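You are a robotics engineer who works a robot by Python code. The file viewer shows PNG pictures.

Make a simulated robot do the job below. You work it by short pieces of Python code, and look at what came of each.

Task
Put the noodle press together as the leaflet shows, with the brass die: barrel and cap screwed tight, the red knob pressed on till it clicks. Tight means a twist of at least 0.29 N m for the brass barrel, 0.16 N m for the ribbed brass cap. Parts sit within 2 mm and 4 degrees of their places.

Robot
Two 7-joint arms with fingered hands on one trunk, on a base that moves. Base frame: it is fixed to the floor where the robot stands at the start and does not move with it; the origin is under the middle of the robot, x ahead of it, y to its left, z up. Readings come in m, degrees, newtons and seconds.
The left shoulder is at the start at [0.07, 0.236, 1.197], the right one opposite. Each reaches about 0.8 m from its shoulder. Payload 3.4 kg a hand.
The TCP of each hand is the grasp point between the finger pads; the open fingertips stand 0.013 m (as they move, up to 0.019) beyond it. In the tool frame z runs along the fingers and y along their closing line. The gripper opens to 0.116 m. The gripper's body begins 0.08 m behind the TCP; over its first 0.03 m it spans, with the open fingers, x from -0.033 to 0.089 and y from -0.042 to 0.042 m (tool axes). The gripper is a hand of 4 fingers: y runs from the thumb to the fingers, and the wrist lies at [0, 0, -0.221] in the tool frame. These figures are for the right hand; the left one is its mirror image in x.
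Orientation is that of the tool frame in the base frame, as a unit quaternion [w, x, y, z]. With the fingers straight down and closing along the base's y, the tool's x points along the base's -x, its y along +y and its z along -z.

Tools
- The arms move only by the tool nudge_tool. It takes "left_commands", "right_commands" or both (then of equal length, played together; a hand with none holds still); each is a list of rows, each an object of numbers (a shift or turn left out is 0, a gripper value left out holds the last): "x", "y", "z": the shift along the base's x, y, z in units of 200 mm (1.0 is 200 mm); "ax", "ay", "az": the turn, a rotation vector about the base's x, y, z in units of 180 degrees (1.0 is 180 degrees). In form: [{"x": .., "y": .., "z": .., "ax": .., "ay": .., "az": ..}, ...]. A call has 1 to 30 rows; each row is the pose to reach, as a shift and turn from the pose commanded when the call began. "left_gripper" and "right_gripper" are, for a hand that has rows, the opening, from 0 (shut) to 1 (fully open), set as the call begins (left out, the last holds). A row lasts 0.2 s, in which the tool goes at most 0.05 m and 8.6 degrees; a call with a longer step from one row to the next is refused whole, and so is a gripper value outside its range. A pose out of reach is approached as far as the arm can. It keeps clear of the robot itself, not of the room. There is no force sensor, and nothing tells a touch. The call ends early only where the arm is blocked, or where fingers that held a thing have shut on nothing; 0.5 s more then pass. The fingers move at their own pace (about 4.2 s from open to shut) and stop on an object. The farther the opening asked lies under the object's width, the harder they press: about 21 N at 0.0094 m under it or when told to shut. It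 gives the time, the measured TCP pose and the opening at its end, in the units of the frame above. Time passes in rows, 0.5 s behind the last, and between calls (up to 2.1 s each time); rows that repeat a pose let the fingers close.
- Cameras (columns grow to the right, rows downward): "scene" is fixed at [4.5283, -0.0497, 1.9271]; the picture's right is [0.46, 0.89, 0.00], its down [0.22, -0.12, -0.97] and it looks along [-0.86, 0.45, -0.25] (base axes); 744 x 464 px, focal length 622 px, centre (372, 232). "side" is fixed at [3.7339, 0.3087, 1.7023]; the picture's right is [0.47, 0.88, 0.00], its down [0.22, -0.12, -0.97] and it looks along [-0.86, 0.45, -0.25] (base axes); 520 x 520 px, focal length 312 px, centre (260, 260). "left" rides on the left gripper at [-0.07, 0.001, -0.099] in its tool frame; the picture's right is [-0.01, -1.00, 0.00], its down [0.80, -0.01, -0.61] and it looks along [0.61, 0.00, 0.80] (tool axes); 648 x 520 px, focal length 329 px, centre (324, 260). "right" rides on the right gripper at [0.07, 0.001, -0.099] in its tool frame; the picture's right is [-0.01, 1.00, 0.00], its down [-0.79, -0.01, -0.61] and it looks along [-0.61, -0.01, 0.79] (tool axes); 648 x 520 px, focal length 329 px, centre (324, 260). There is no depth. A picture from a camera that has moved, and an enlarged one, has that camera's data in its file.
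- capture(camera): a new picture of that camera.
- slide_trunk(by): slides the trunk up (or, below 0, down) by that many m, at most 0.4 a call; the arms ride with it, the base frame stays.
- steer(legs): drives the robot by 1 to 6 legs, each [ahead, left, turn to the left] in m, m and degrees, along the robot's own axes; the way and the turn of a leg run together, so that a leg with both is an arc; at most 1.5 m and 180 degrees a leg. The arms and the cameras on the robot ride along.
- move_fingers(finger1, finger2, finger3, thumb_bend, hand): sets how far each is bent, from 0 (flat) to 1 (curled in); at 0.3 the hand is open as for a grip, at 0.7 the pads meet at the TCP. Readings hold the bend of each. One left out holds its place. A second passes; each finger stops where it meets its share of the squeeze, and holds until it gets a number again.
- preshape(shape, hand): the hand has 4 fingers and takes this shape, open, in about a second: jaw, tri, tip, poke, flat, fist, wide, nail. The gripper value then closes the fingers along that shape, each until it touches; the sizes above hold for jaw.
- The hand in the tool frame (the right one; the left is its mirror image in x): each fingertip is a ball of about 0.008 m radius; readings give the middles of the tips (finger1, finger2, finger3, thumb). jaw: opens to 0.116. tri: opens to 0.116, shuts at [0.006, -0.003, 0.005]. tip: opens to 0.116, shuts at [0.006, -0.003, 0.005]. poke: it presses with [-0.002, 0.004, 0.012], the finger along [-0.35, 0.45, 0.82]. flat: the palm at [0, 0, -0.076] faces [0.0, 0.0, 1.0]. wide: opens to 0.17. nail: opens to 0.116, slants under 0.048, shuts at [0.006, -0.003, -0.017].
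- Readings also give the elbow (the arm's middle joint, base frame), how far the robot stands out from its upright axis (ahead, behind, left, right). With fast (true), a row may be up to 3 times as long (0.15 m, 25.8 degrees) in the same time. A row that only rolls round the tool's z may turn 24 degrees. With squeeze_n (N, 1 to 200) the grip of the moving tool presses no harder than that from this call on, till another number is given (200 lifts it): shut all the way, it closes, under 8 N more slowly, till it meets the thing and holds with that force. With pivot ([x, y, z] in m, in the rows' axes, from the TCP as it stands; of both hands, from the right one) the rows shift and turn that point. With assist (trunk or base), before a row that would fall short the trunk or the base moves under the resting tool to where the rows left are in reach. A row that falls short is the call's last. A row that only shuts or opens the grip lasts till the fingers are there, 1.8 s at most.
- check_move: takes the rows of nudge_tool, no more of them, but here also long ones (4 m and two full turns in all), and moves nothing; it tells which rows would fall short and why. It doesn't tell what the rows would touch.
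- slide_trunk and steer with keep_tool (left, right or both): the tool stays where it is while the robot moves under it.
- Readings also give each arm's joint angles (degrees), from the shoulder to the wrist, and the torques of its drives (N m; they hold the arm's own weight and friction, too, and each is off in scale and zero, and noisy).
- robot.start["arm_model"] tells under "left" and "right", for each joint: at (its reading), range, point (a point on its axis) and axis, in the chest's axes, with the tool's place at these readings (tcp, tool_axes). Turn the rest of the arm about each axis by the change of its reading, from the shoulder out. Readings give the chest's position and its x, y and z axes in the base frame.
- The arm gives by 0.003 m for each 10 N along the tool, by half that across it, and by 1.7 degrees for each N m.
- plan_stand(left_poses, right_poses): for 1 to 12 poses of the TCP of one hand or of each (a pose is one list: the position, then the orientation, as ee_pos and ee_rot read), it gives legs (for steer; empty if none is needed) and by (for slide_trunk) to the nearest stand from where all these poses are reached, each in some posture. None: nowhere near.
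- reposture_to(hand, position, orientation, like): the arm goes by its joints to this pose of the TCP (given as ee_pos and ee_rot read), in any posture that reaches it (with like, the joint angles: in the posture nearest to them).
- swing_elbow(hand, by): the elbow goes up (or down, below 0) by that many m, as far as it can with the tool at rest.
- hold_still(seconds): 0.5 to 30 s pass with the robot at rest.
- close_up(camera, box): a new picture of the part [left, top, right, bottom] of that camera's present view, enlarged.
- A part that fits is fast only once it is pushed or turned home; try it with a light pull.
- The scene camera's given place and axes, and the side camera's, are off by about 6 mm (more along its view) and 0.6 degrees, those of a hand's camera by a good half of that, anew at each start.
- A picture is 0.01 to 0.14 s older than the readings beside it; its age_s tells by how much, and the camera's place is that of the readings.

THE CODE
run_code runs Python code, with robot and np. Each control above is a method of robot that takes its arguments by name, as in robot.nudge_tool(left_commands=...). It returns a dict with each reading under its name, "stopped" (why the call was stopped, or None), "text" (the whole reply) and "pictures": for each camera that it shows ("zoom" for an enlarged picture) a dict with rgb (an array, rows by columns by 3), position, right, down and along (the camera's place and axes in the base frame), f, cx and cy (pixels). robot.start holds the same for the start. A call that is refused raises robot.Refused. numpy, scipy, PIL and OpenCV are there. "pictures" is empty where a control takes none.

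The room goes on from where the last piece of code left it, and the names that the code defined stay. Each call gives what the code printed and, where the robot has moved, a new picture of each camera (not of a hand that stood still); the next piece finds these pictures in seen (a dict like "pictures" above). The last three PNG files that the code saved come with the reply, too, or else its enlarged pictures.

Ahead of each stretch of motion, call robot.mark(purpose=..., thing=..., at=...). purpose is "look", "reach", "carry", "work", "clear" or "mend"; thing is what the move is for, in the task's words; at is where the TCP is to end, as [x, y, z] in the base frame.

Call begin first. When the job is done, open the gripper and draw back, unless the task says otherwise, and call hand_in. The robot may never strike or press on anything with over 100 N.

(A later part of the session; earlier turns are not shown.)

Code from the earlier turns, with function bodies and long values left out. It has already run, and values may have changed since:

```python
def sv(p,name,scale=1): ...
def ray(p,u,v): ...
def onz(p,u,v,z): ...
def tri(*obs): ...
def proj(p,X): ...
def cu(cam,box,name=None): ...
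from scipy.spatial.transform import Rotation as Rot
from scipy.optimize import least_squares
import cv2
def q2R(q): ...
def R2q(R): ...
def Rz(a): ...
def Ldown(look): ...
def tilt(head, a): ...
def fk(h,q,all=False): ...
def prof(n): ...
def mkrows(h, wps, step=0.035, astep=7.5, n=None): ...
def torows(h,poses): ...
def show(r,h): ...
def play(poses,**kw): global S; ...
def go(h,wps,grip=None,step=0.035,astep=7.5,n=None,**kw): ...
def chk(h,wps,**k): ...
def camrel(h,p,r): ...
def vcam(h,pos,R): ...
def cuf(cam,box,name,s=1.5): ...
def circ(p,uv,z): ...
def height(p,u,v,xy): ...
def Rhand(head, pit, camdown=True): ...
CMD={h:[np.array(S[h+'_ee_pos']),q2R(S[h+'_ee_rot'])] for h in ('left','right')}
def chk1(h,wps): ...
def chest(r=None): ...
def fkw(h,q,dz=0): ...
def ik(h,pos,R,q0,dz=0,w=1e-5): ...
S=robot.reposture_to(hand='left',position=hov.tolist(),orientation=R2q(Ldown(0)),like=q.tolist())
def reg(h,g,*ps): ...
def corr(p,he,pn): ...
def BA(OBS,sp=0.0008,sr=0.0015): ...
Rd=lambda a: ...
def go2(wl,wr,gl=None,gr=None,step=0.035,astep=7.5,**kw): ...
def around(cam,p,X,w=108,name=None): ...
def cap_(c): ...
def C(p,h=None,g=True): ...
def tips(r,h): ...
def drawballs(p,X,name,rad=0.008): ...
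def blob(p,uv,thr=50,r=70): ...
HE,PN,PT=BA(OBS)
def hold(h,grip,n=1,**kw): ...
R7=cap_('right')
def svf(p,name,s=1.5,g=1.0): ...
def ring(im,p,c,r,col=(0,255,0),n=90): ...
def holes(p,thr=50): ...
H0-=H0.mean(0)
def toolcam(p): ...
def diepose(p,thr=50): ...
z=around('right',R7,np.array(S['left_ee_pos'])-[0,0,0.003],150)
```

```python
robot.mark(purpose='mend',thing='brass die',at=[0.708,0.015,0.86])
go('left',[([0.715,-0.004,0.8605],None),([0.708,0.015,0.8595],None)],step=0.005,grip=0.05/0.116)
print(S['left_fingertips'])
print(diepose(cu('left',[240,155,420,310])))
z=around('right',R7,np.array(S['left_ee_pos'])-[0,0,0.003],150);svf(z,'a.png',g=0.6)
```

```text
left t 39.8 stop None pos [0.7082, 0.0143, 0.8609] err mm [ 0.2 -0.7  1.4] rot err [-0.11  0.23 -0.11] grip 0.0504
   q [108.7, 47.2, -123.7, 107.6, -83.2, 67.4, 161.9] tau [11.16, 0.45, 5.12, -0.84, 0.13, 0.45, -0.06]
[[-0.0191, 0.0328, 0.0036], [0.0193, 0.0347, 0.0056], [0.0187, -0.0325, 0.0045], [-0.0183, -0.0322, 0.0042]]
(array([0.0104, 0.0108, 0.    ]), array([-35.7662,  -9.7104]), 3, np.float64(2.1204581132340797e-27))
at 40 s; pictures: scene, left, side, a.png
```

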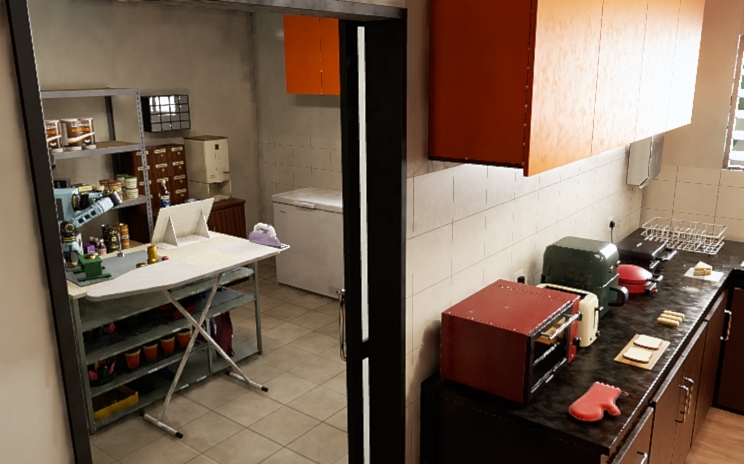

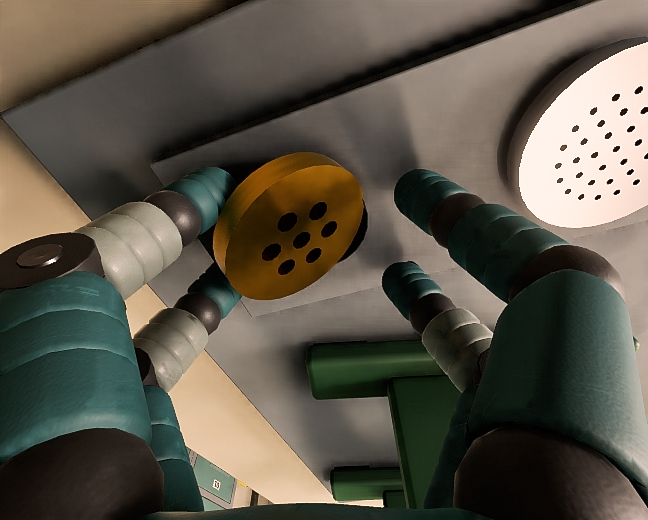

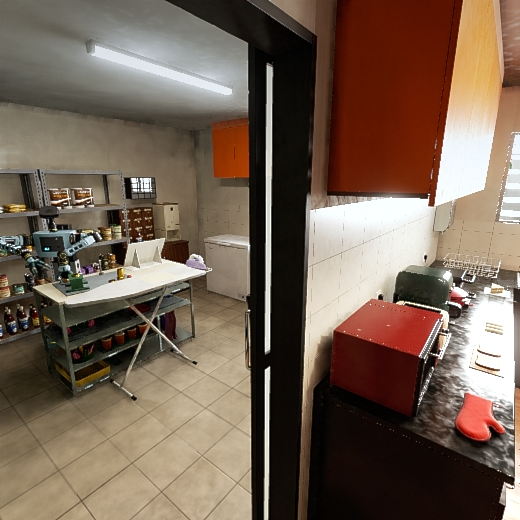

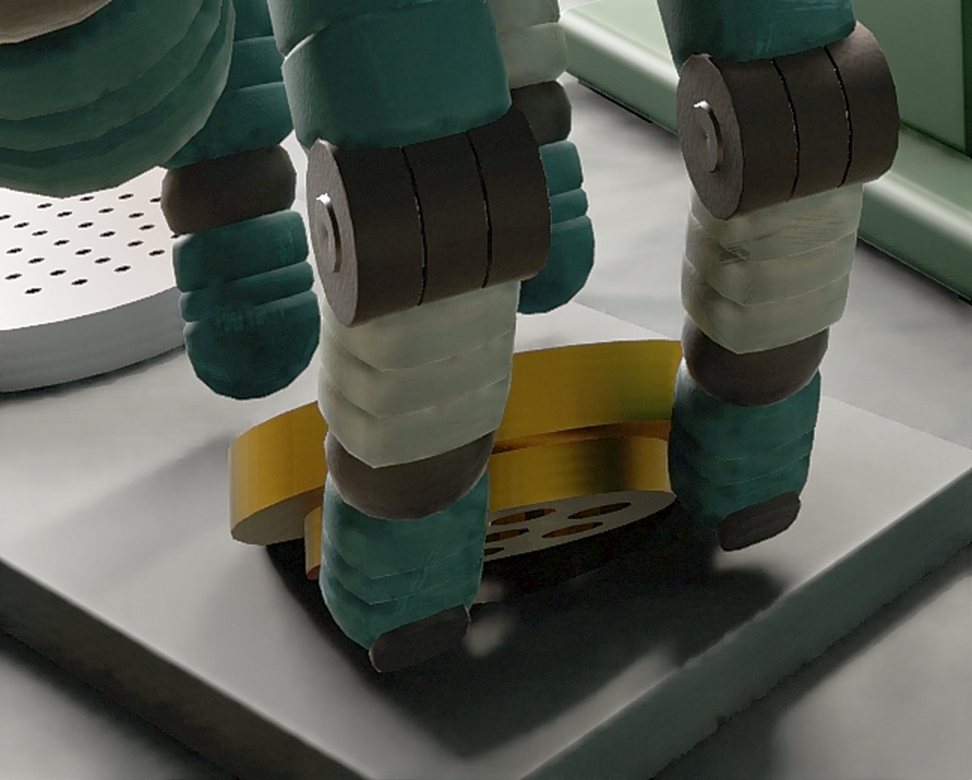

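```python
z=cu('left',[200,140,400,310]);
for thr in (25,35,45): print(diepose(z,thr))
svf(z,'a.png',g=0.5)
zs=cu('scene',[50,235,174,312],'b.png')
```

```text
(array([0.0002, 0.0051, 0.0022]), array([-35.7626,  -9.7635]), 4, np.float64(0.011490891313078289))
(array([0.0049, 0.0159, 0.0016]), array([-1.4391,  0.8831]), 2, np.float64(5.5122954172636625e-17))
(array([ 0.0103,  0.0108, -0.    ]), array([-35.7921,  -9.7491]), 3, np.float64(6.866245319043687e-27))
at 40 s; pictures: a.png, b.png
```

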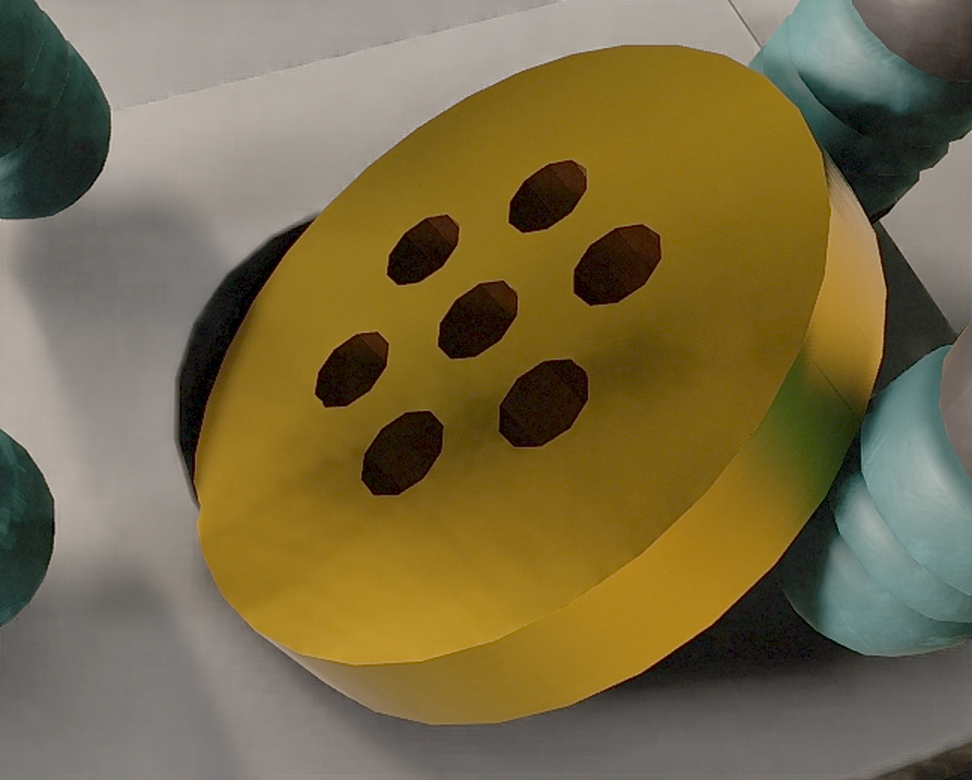

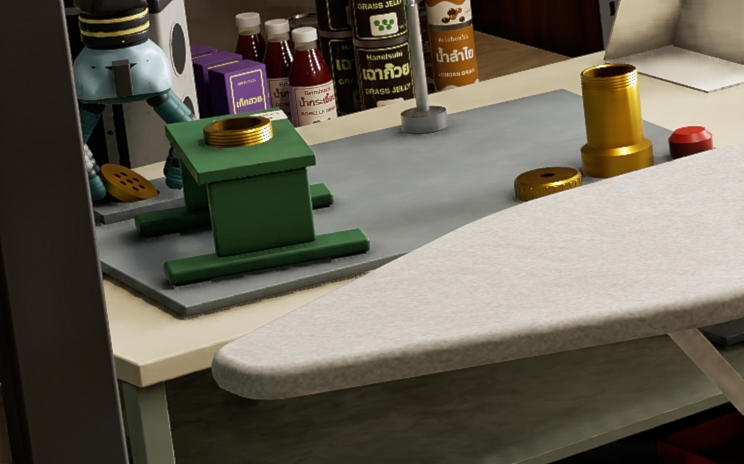

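```python
def holes(p,thr=None):
    im=p['rgb'].astype(int); best=None
    for t in ([thr] if thr else (25,35,50,70,100)):
        g=im[...,0]<t; n,lab,st,ce=cv2.connectedComponentsWithStats(g.astype('uint8')); out=[]
        for i in range(1,n):
            if st[i,4]>300 and st[i,0]>0 and st[i,1]>0 and st[i,0]+st[i,2]<648 and st[i,1]+st[i,3]<520:
                yy,xx=np.nonzero(lab==i); a=4*np.pi*np.sqrt(np.linalg.det(np.cov(xx,yy)))
                if st[i,4]/a>0.985: out.append(ce[i]+.5)
        if best is None or len(out)>=len(best): best=out
    return np.array(best)
robot.mark(purpose='mend',thing='brass die',at=[0.707,0.003,0.86])
go('left',[([0.707,0.003,0.8595],None)],step=0.004,grip=0.062/0.116)
print(S['left_fingertips'])
dp=diepose(cu('left',[220,155,400,310]));print(dp)
z=around('right',R7,np.array(S['left_ee_pos'])-[0,0,0.003],150);svf(z,'a.png',g=0.6)
```

```text
left t 41.4 stop None pos [0.7081, 0.003, 0.8593] err mm [ 1.1  0.  -0.2] rot err [-0.11  0.23 -0.  ] grip 0.0611
   q [108.0, 45.0, -123.0, 106.5, -82.8, 67.3, 163.0] tau [11.75, -0.46, 5.89, -0.8, 0.08, 0.07, -0.02]
[[-0.0187, 0.0385, 0.004], [0.0194, 0.039, 0.0041], [0.0193, -0.0387, 0.0035], [-0.0183, -0.0393, 0.0035]]
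(array([ 0.0107, -0.0084,  0.0067]), array([-28.3391, -12.1441]), 4, np.float64(5.590089744591233e-07))
at 41 s; pictures: scene, left, side, a.png
```

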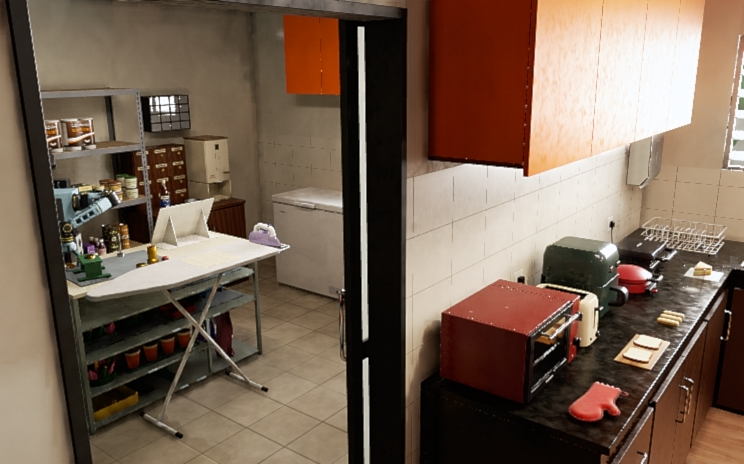

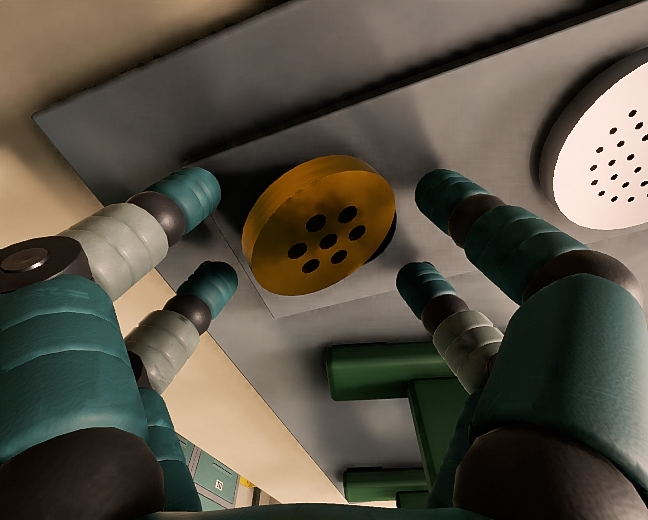

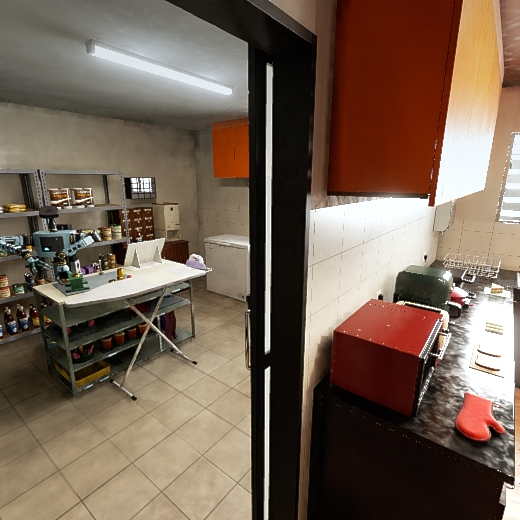

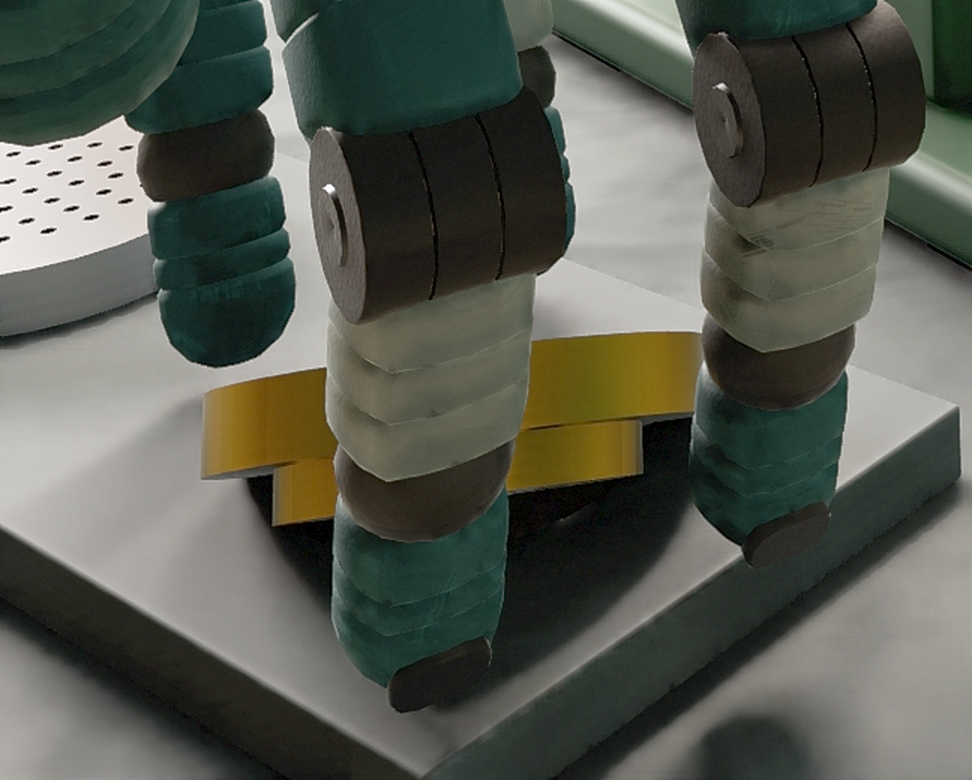

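```python
def diepose(p,cen=None,thr=None):
    q=toolcam(p);U=holes(p,thr)
    if cen is None: c=U[np.argmin(np.linalg.norm(U-U.mean(0),axis=1))]
    else: c=np.array([p['cx'],p['cy']])+(np.array(cen)-[324,260])*p['f']/329.
    rr=np.sort(np.linalg.norm(H0,axis=1))[1:].mean()
    best=None
    for a0 in (0,20,40):
      for t0 in (0,-0.4):
        def f(x):
            a=np.radians(np.arange(6)*60);M=np.r_[[[0,0,0]],np.c_[rr*np.cos(a),rr*np.sin(a),0*a]]
            V=np.array([proj(q,x[:3]+m) for m in (Rot.from_rotvec([x[3],x[4],0])*Rot.from_rotvec([0,0,x[5]])).apply(M)])
            return np.concatenate([V[np.argmin(np.linalg.norm(V-u,axis=1))]-u for u in U]+[0.01*(V[0]-c)])
        s=least_squares(f,np.r_[onz(q,*c,0.003),t0,0,np.radians(a0)],x_scale=[1e-3]*3+[.03]*3)
        if best is None or s.cost<best.cost: best=s
    return best.x[:3],np.degrees(best.x[3:5]),len(U),best.cost
dp=diepose(cu('left',[220,155,400,310]),(328,241));print(dp)
Rt=Rot.from_rotvec([-0.11,0.23,0],degrees=True)*CMD['left'][1]
top=CMD['left'][0]+Rt.apply(dp[0]); ax=Rt.apply(Rot.from_rotvec([*dp[1],0],degrees=True).apply([0,0,1]))
mid=top+0.005*ax; up=np.degrees(np.arctan2(ax[1],ax[0]));print(top,ax,mid,up)
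Lx=cap_('left');print('tray corners',onz(C(Lx,'left'),184,164,0.843),onz(C(Lx,'left'),274,317,0.843),PT['tray4'],PT['tray3'])
```

```text
(array([ 0.0007, -0.0042,  0.0022]), array([-28.2136, -12.2289]), 7, np.float64(0.026289412379616992))
[0.7077 0.0072 0.8573] [-0.2068 -0.4708 -0.8577] [0.7067 0.0049 0.853 ] -113.71316254829402
tray corners [ 0.6869 -0.0419  0.843 ] [ 0.7622 -0.0175  0.843 ] [ 0.6868 -0.0421  0.8422] [ 0.7614 -0.0169  0.8431]
at 41 s; pictures: 136_zoom.png
```

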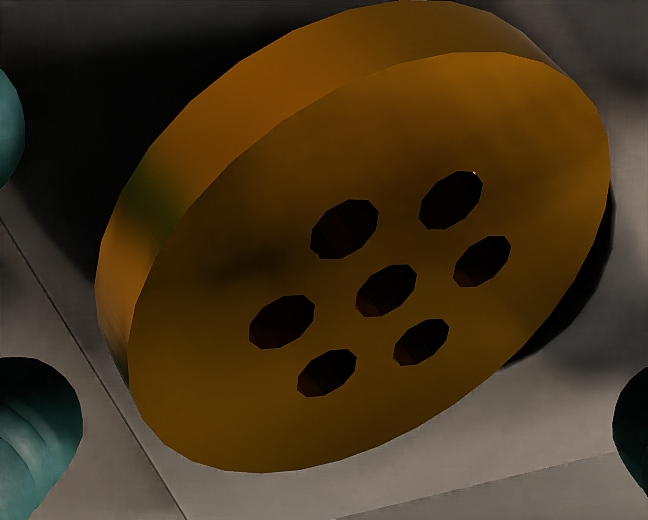

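```python
robot.mark(purpose='mend',thing='brass die',at=[0.6989,-0.013,0.8562])
go('left',[([0.705,0.003,0.865],Ldown(-15)),([0.704,0.0,0.865],Ldown(-100)),([0.6989,-0.013,0.861],Ldown(-113.7)),([0.6989,-0.013,0.8562],Ldown(-113.7))],step=0.008,astep=8.4,grip=0.072/0.116)
print(S['left_fingertips'])
Lx=cap_('left')
dp=diepose(cu('left',[220,115,420,275]));print(dp)
z=around('right',R7,top,170);svf(z,'a.png',g=0.6)
```

```text
left t 45.3 stop None pos [0.6988, -0.0132, 0.8571] err mm [-0.1 -0.2  0.9] rot err [-0.16  0.03  0.03] grip 0.0698
   q [104.0, 43.7, -118.4, 106.8, -85.4, 69.3, 52.7] tau [11.83, 0.59, 5.72, -0.74, -0.04, -0.06, -0.02]
[[-0.0194, 0.0435, 0.0031], [0.019, 0.0434, 0.0037], [0.0189, -0.0438, 0.0044], [-0.0178, -0.0445, 0.0032]]
(array([-0.021 , -0.0003, -0.0002]), array([ 0.0277, 30.96  ]), 7, np.float64(0.0011031205274392092))
at 45 s; pictures: scene, left, side, a.png
```

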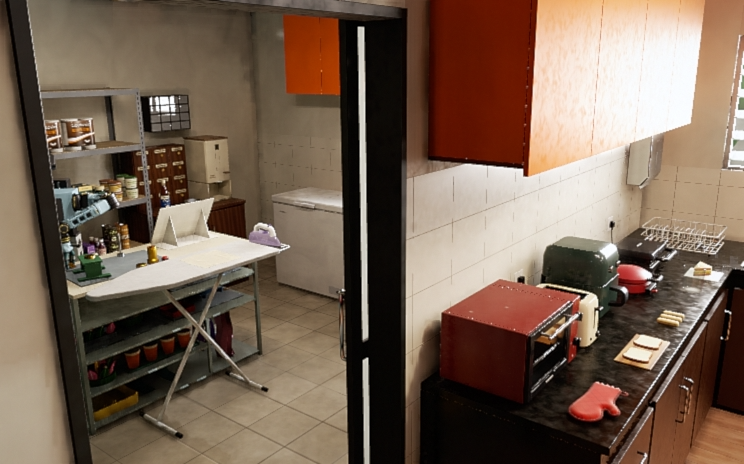

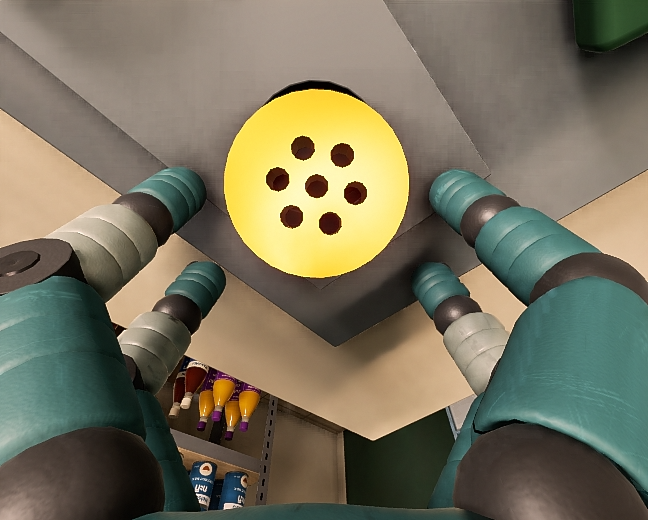

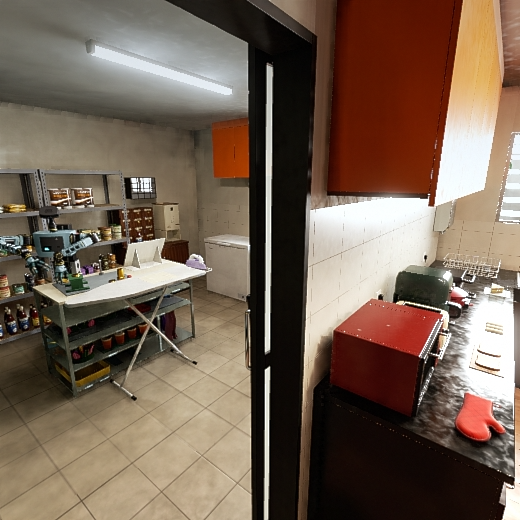

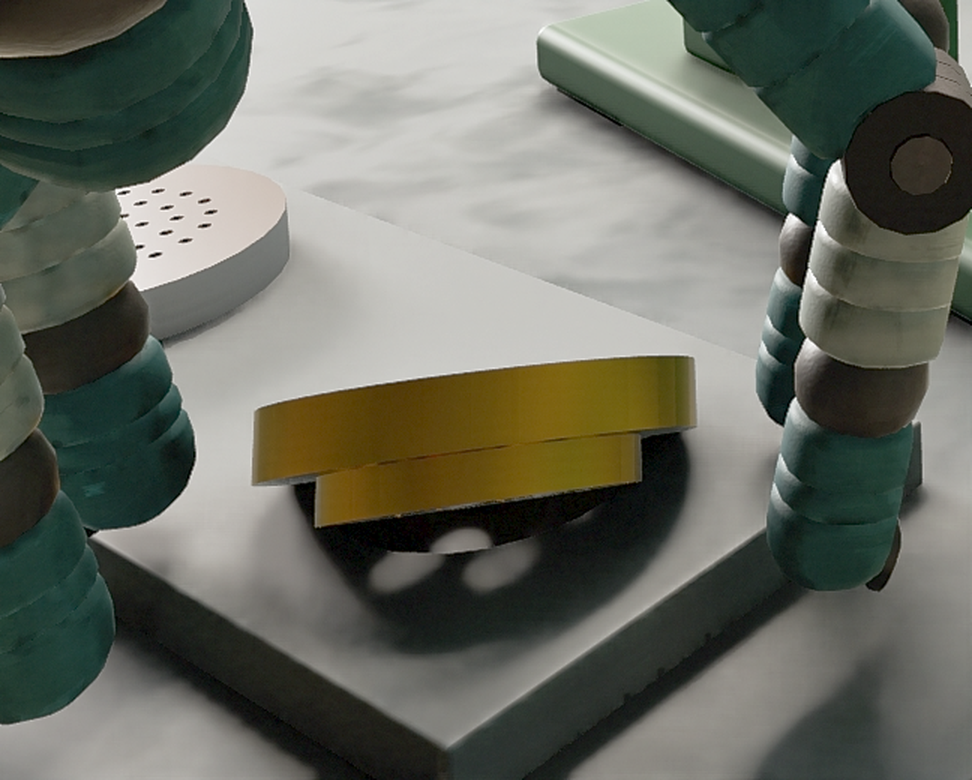

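```python
S=robot.move_fingers(hand='left',finger1=0.7,thumb_bend=0.7);show(S,'left');print(S['left_fingertips'],S['left_bend'])
dp=diepose(cu('left',[220,115,420,275]));print(dp)
z=around('right',R7,top,170);svf(z,'a.png',g=0.6)
ft=np.array(S['left_fingertips'])
if 0.062<ft[0,1]-ft[3,1]<0.074:
    go('left',[([0.6989,-0.013,0.872],None)],step=0.006);print(S['left_fingertips'])
    dp=diepose(cu('left',[220,115,420,275]));print(dp)
    z=around('right',R7,top+[0,0,0.01],170);svf(z,'b.png',g=0.6)
```

```text
left t 46.5 stop None pos [0.6991, -0.0132, 0.8583] err mm [ 0.2 -0.2  2.1] rot err [-0.1  -0.06 -0.13] grip 0.0532
   q [104.1, 43.7, -118.3, 106.9, -85.5, 69.2, 52.8] tau [10.11, 0.13, 4.44, 0.02, 0.51, 0.53, 0.01]
[[-0.0197, 0.0366, 0.0069], [0.019, 0.0434, 0.0037], [0.0189, -0.0438, 0.0044], [-0.0186, -0.0319, 0.0073]] [0.5, 0.46, 0.45, 0.58]
(array([-0.0219,  0.0012,  0.0007]), array([-0.7026, 30.8736]), 7, np.float64(0.003362102727757157))
left t 47.7 stop None pos [0.7005, -0.0137, 0.873] err mm [ 1.6 -0.7  1. ] rot err [-0.19 -0.13 -0.13] grip 0.0443
   q [105.5, 44.4, -117.2, 107.4, -84.1, 71.1, 52.4] tau [10.95, -0.17, 5.28, -0.58, 0.46, 0.43, -0.03]
[[-0.019, 0.0314, 0.0066], [0.019, 0.0434, 0.0037], [0.0189, -0.0438, 0.0044], [-0.0199, -0.0265, 0.0072]]
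(array([-0.0203,  0.0061,  0.0104]), array([14.1344, 23.0737]), 7, np.float64(0.018038595807567052))
at 48 s; pictures: scene, left, side, a.png, b.png
```

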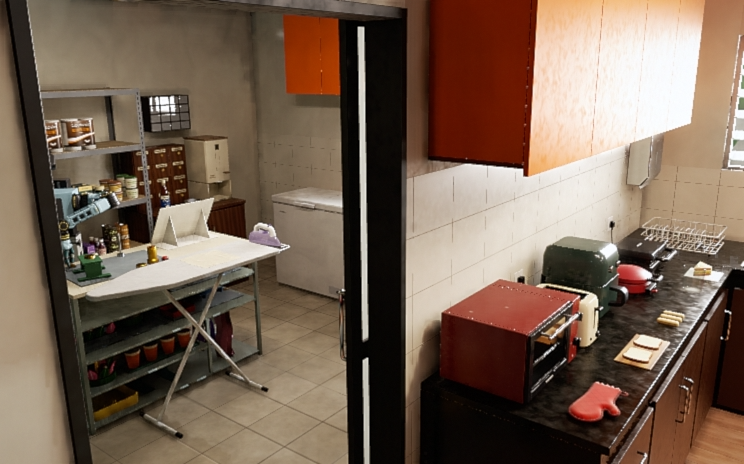

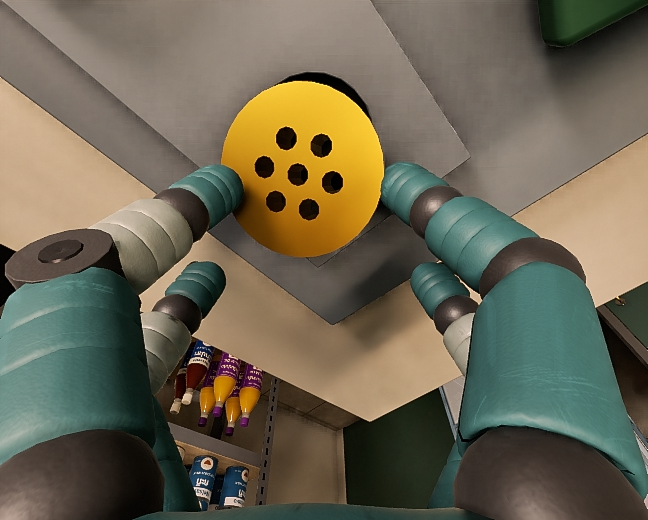

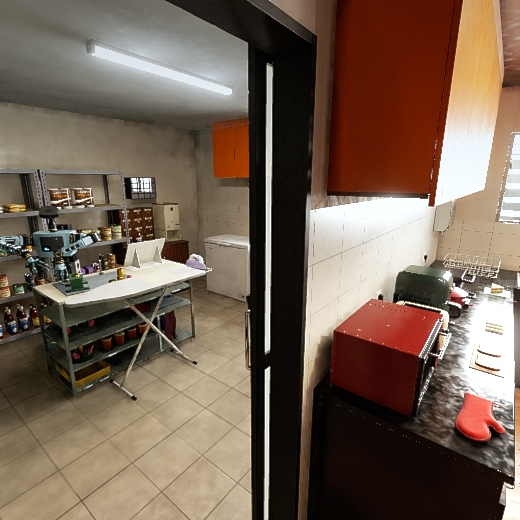

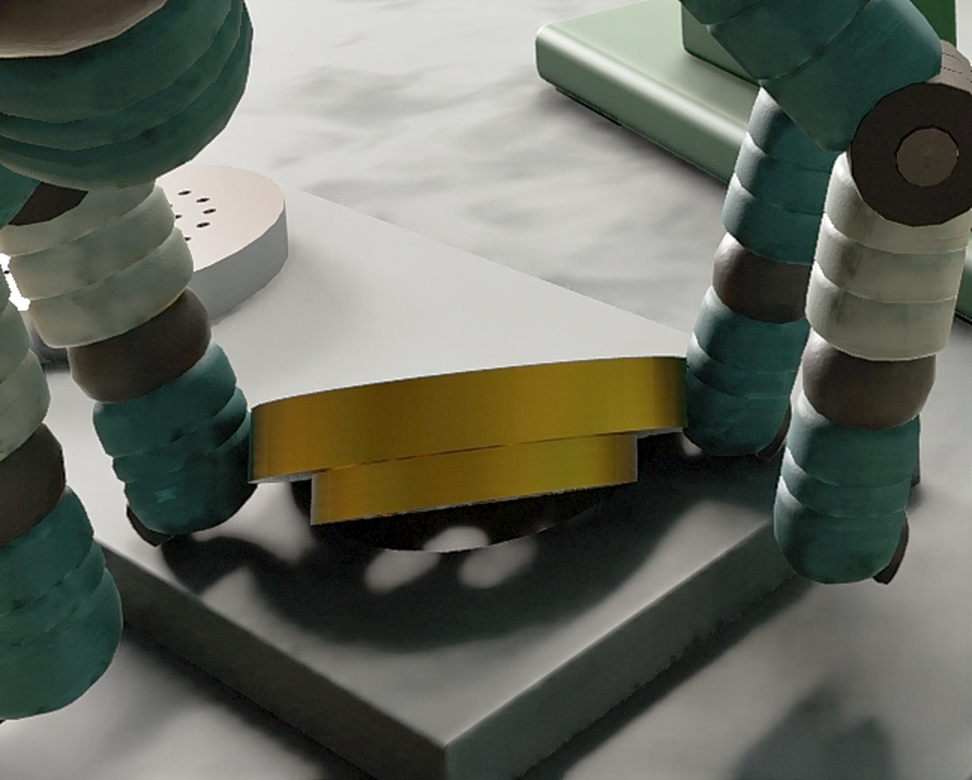

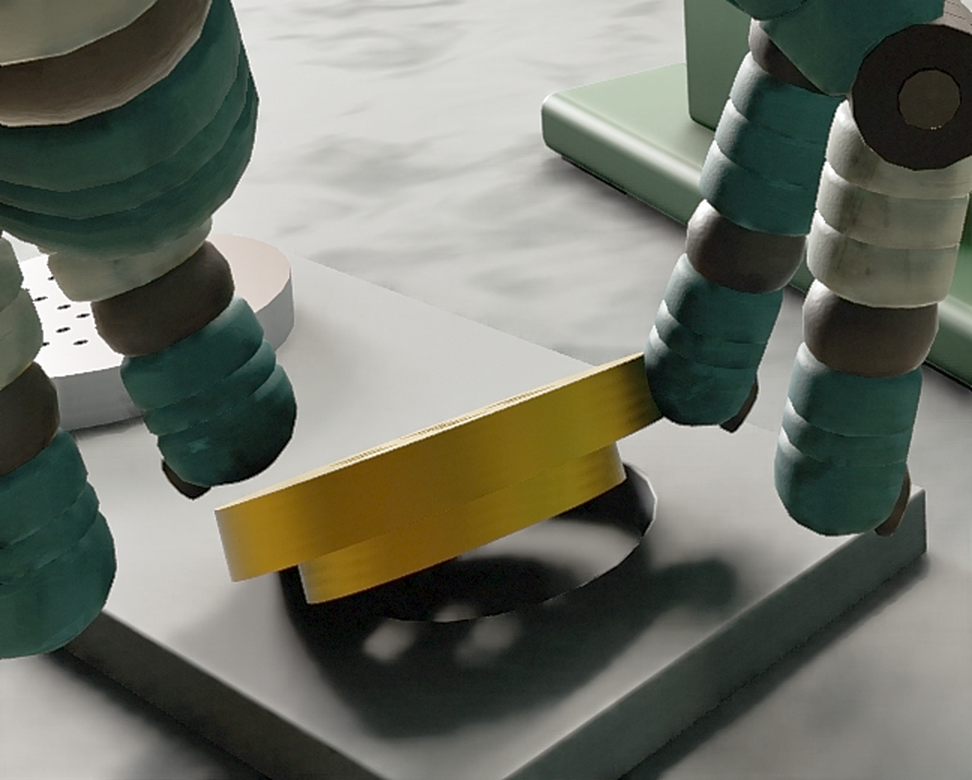

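```python
go('left',[([0.6989,-0.013,0.864],None)],step=0.003,grip=0.072/0.116);print(S['left_fingertips'])
dp=diepose(cu('left',[210,100,420,270]));print(dp)
z=around('right',R7,top,170);svf(z,'a.png',g=0.6)
```

```text
left t 48.7 stop None pos [0.6997, -0.0135, 0.8641] err mm [ 0.8 -0.5  0.1] rot err [-0.1  -0.06  0.03] grip 0.0715
   q [105.7, 43.5, -119.2, 107.0, -84.2, 69.3, 52.5] tau [11.04, -0.15, 5.75, -0.75, -0.08, -0.08, -0.03]
[[-0.019, 0.0429, 0.0048], [0.0197, 0.0441, 0.0048], [0.0189, -0.0438, 0.0044], [-0.0187, -0.0449, 0.0039]]
(array([-0.0205,  0.0008,  0.0065]), array([-1.0777, 24.7941]), 7, np.float64(0.015375342953613591))
at 49 s; pictures: scene, left, side, a.png
```

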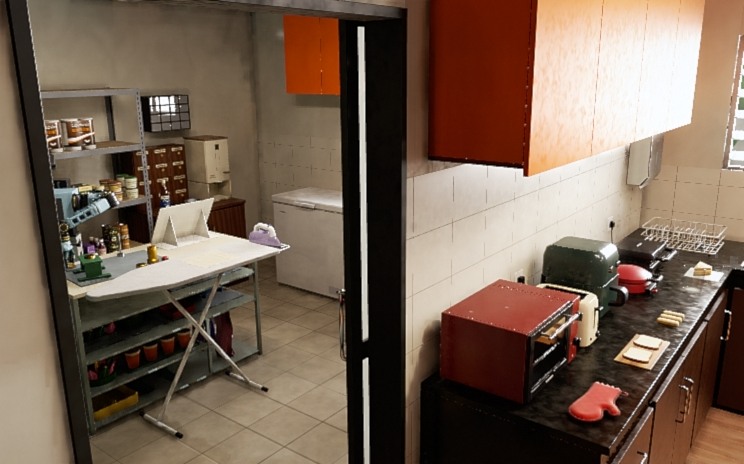

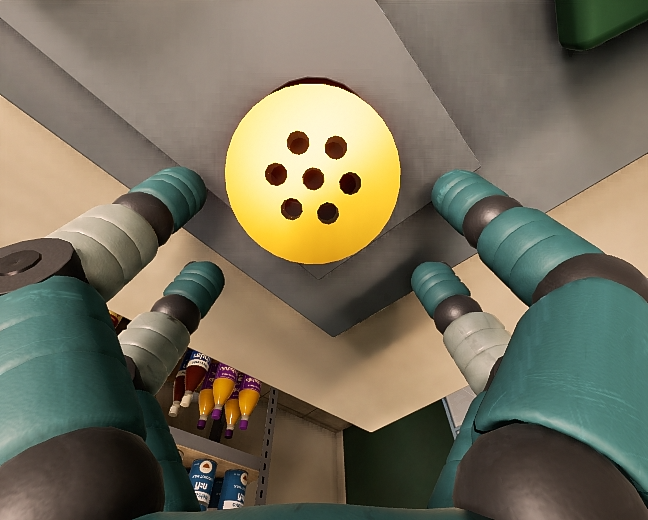

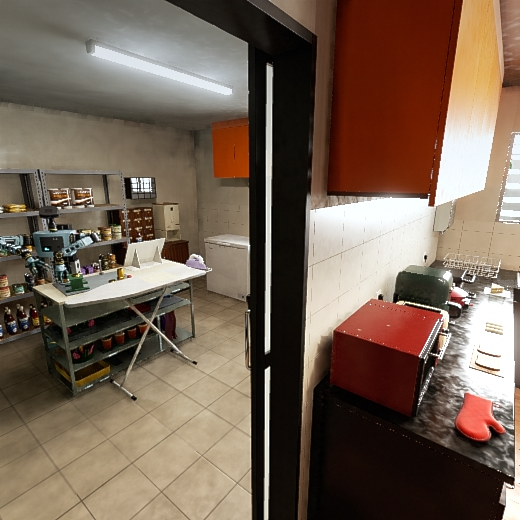

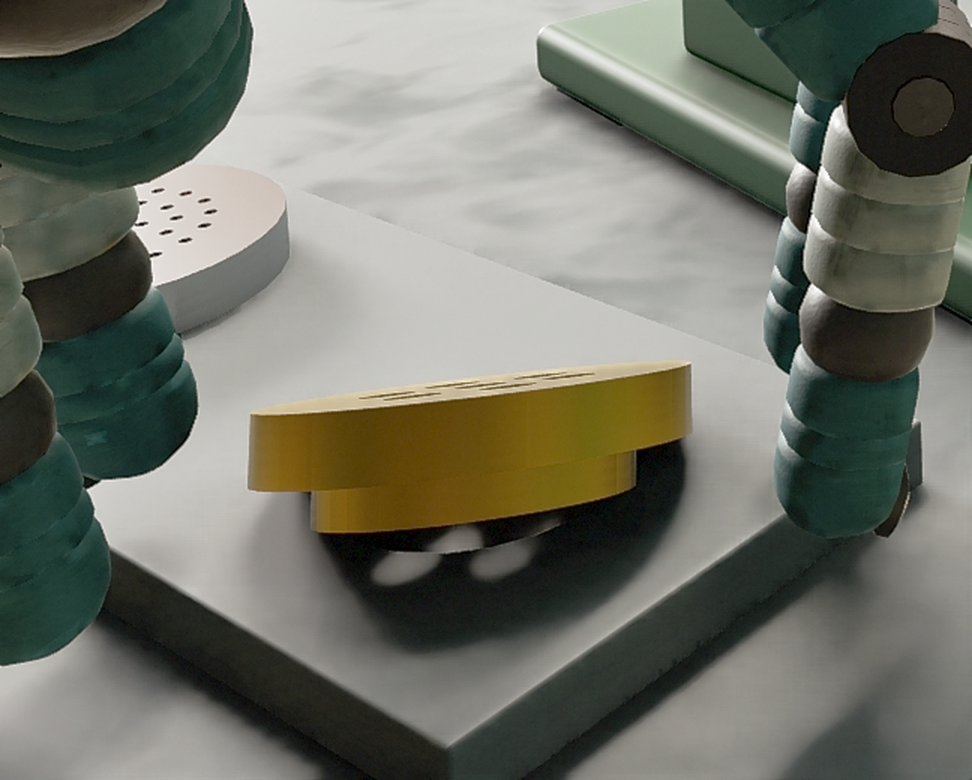

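```python
p=CMD['left'][0]+CMD['left'][1].apply([0.001,0.0008,0]);p[2]=0.8602
go('left',[(p,None)],step=0.003,grip=0.061/0.116,squeeze_n=16);print(S['left_fingertips'])
S=robot.move_fingers(hand='left',finger1=0.7,thumb_bend=0.7);show(S,'left');print(S['left_fingertips'],S['left_bend'])
dp=diepose(cu('left',[210,100,420,280]));print(dp)
z=around('right',R7,top,170);svf(z,'a.png',g=0.6)
```

```text
left t 49.7 stop None pos [0.6975, -0.0139, 0.8594] err mm [-0.3 -0.3 -0.8] rot err [-0.1  -0.06  0.03] grip 0.0595
   q [105.3, 43.4, -119.4, 107.2, -84.6, 68.8, 52.9] tau [11.68, 0.09, 5.94, -0.69, -0.04, 0.03, -0.02]
[[-0.019, 0.0374, 0.0043], [0.0187, 0.0378, 0.0044], [0.0193, -0.0385, 0.0038], [-0.0175, -0.0373, 0.0045]]
left t 50.8 stop None pos [0.6984, -0.0154, 0.8612] err mm [ 0.6 -1.8  1. ] rot err [-0.13 -0.22 -0.13] grip 0.0524
   q [105.4, 43.4, -119.3, 107.3, -84.7, 68.9, 52.9] tau [9.44, 0.13, 3.6, 0.25, 0.55, 0.63, 0.04]
[[-0.0191, 0.0344, 0.0081], [0.0187, 0.0378, 0.0044], [0.0193, -0.0385, 0.0038], [-0.0199, -0.032, 0.0092]] [0.51, 0.49, 0.49, 0.62]
(array([-0.0225,  0.0008,  0.0043]), array([-1.3808, 25.1762]), 7, np.float64(0.0002471134113882081))
at 51 s; pictures: scene, left, side, a.png
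```

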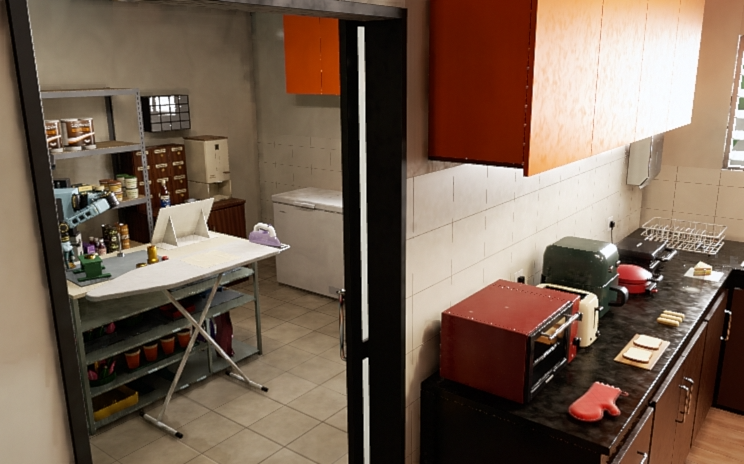

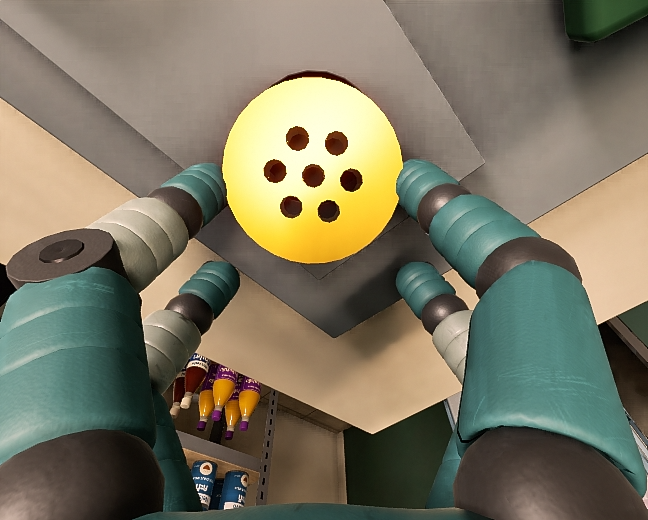

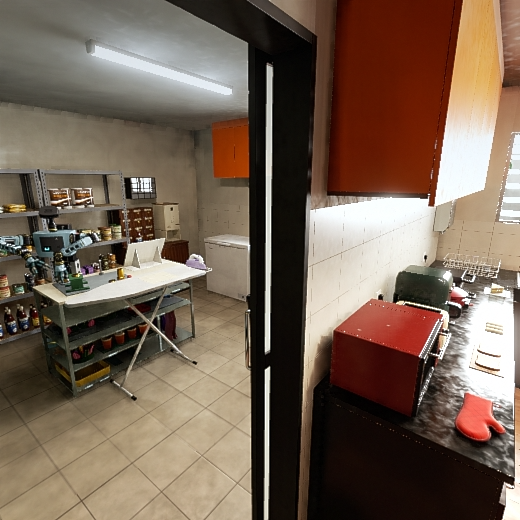

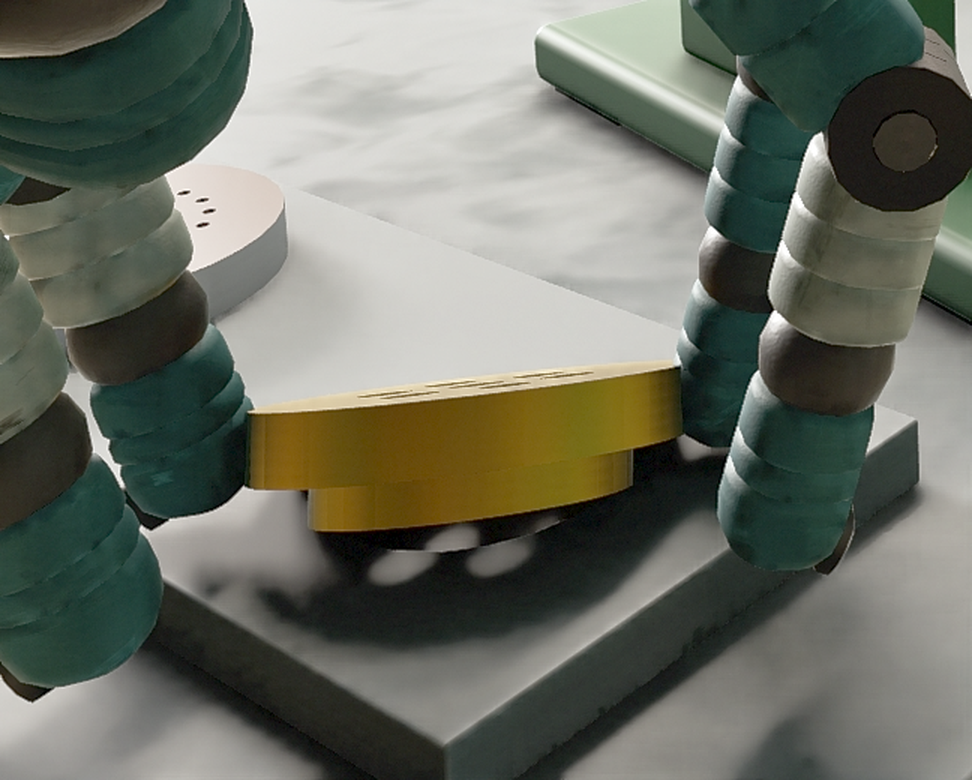

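```python
d0=dp[0]
go('left',[(CMD['left'][0]+[0,0,0.005],None)],step=0.0025);print(S['left_fingertips'])
dp=diepose(cu('left',[210,100,420,280]));print(dp)
if dp[0][2]-d0[2]<0.003:
    go('left',[(CMD['left'][0]+[0,0,0.009],None)],step=0.004);print(S['left_fingertips'])
    dp=diepose(cu('left',[210,100,420,280]));print(dp)
z=around('right',R7,top+[0,0,0.008],170);svf(z,'a.png',g=0.6)
```

```text
left t 51.8 stop None pos [0.6982, -0.0149, 0.8643] err mm [ 0.4 -1.3 -0.9] rot err [-0.1  -0.06 -0.22] grip 0.0523
   q [105.7, 43.6, -119.0, 107.5, -84.4, 69.3, 52.8] tau [11.36, 1.05, 5.24, -0.41, 0.46, 0.79, -0.01]
[[-0.0191, 0.0344, 0.0081], [0.0187, 0.0378, 0.0044], [0.0193, -0.0385, 0.0038], [-0.0195, -0.0322, 0.0096]]
(array([-0.0227,  0.001 ,  0.0063]), array([ 0.0937, 25.9992]), 7, np.float64(0.0014445853733364748))
left t 53.0 stop None pos [0.6981, -0.0136, 0.8746] err mm [ 0.3 -0.   0.4] rot err [-0.1  -0.06 -0.22] grip 0.0425
   q [106.8, 44.0, -118.3, 107.8, -83.4, 70.5, 52.6] tau [10.56, 0.31, 4.77, -0.48, 0.48, 0.66, 0.0]
[[-0.0193, 0.0291, 0.008], [0.0187, 0.0378, 0.0044], [0.0193, -0.0385, 0.0038], [-0.0196, -0.0281, 0.0091]]
(array([-0.0223,  0.005 ,  0.0128]), array([13.8777, 25.7756]), 7, np.float64(0.004771197829104895))
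at 53 s; pictures: scene, left, side, a.png
```

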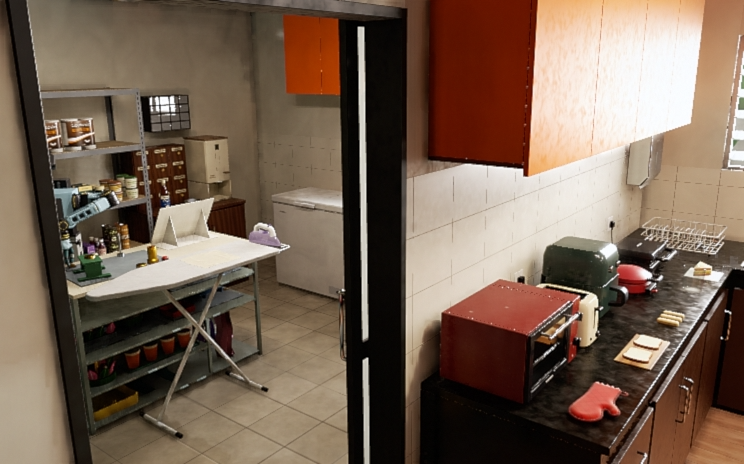

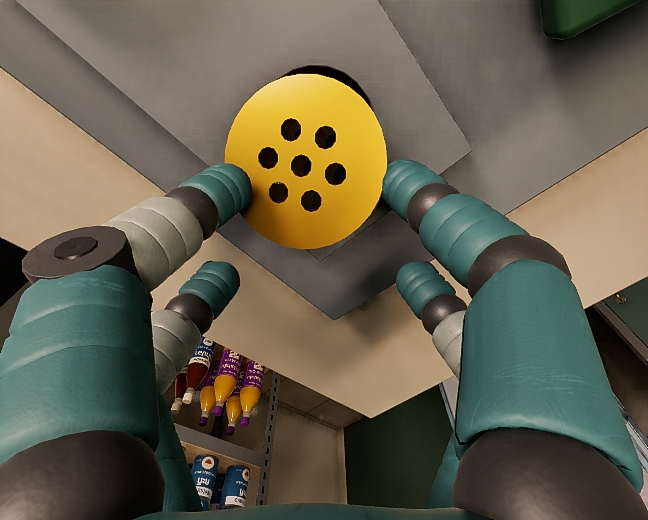

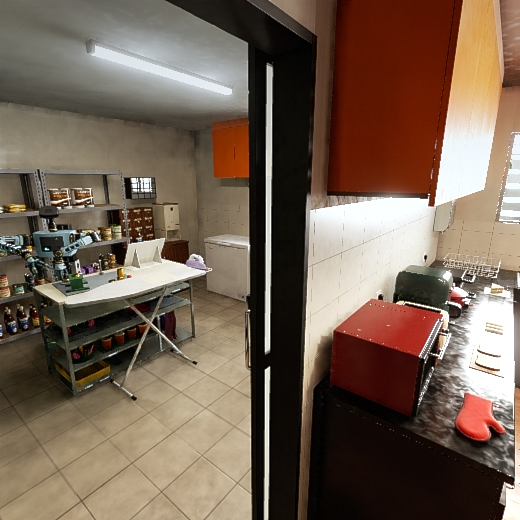

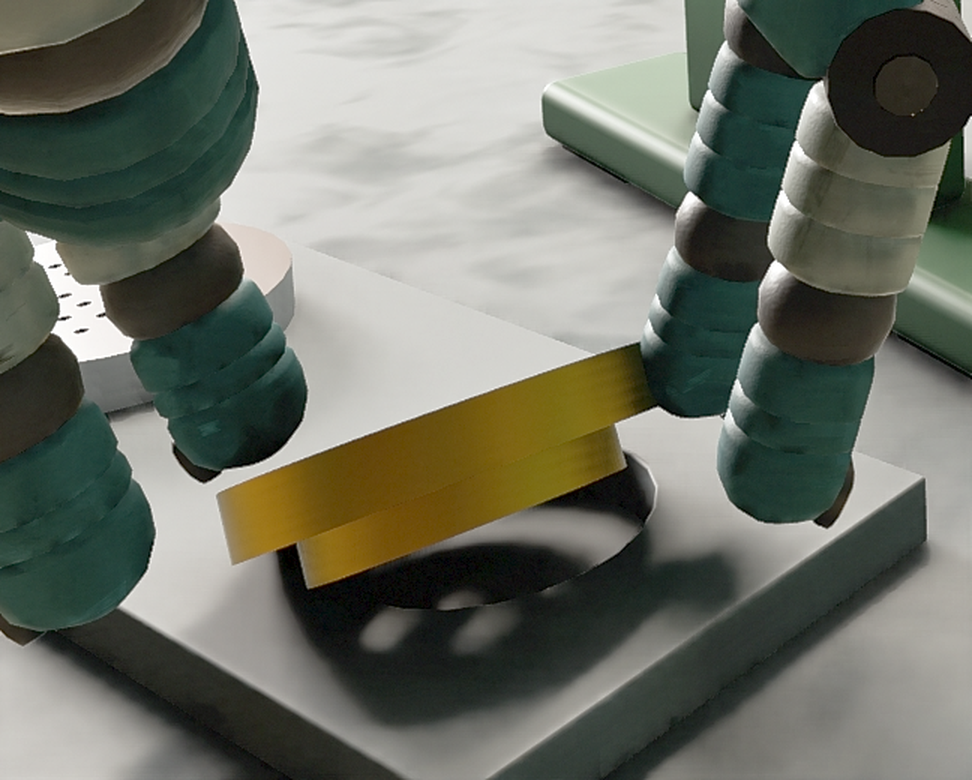

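```python
p=CMD['left'][0].copy();p[2]=0.865
go('left',[(p,None)],step=0.003,grip=0.066/0.116);print(S['left_fingertips'])
dp=diepose(cu('left',[210,100,420,270]));print(dp)
z=around('right',R7,top,170);svf(z,'a.png',g=0.6)
```

```text
left t 54.7 stop None pos [0.6974, -0.0134, 0.8662] err mm [-0.4  0.2  1.2] rot err [-0.1  -0.06  0.03] grip 0.0653
   q [105.7, 43.8, -118.8, 107.4, -84.3, 69.7, 52.8] tau [10.96, 0.54, 5.77, -1.1, -0.06, -0.08, -0.08]
[[-0.0191, 0.0408, 0.0058], [0.0186, 0.0404, 0.004], [0.0189, -0.0414, 0.0043], [-0.0179, -0.0407, 0.0053]]
(array([-0.0215, -0.0004,  0.0085]), array([-1.4154, 27.1977]), 7, np.float64(0.0013105036742158656))
at 55 s; pictures: scene, left, side, a.png
```

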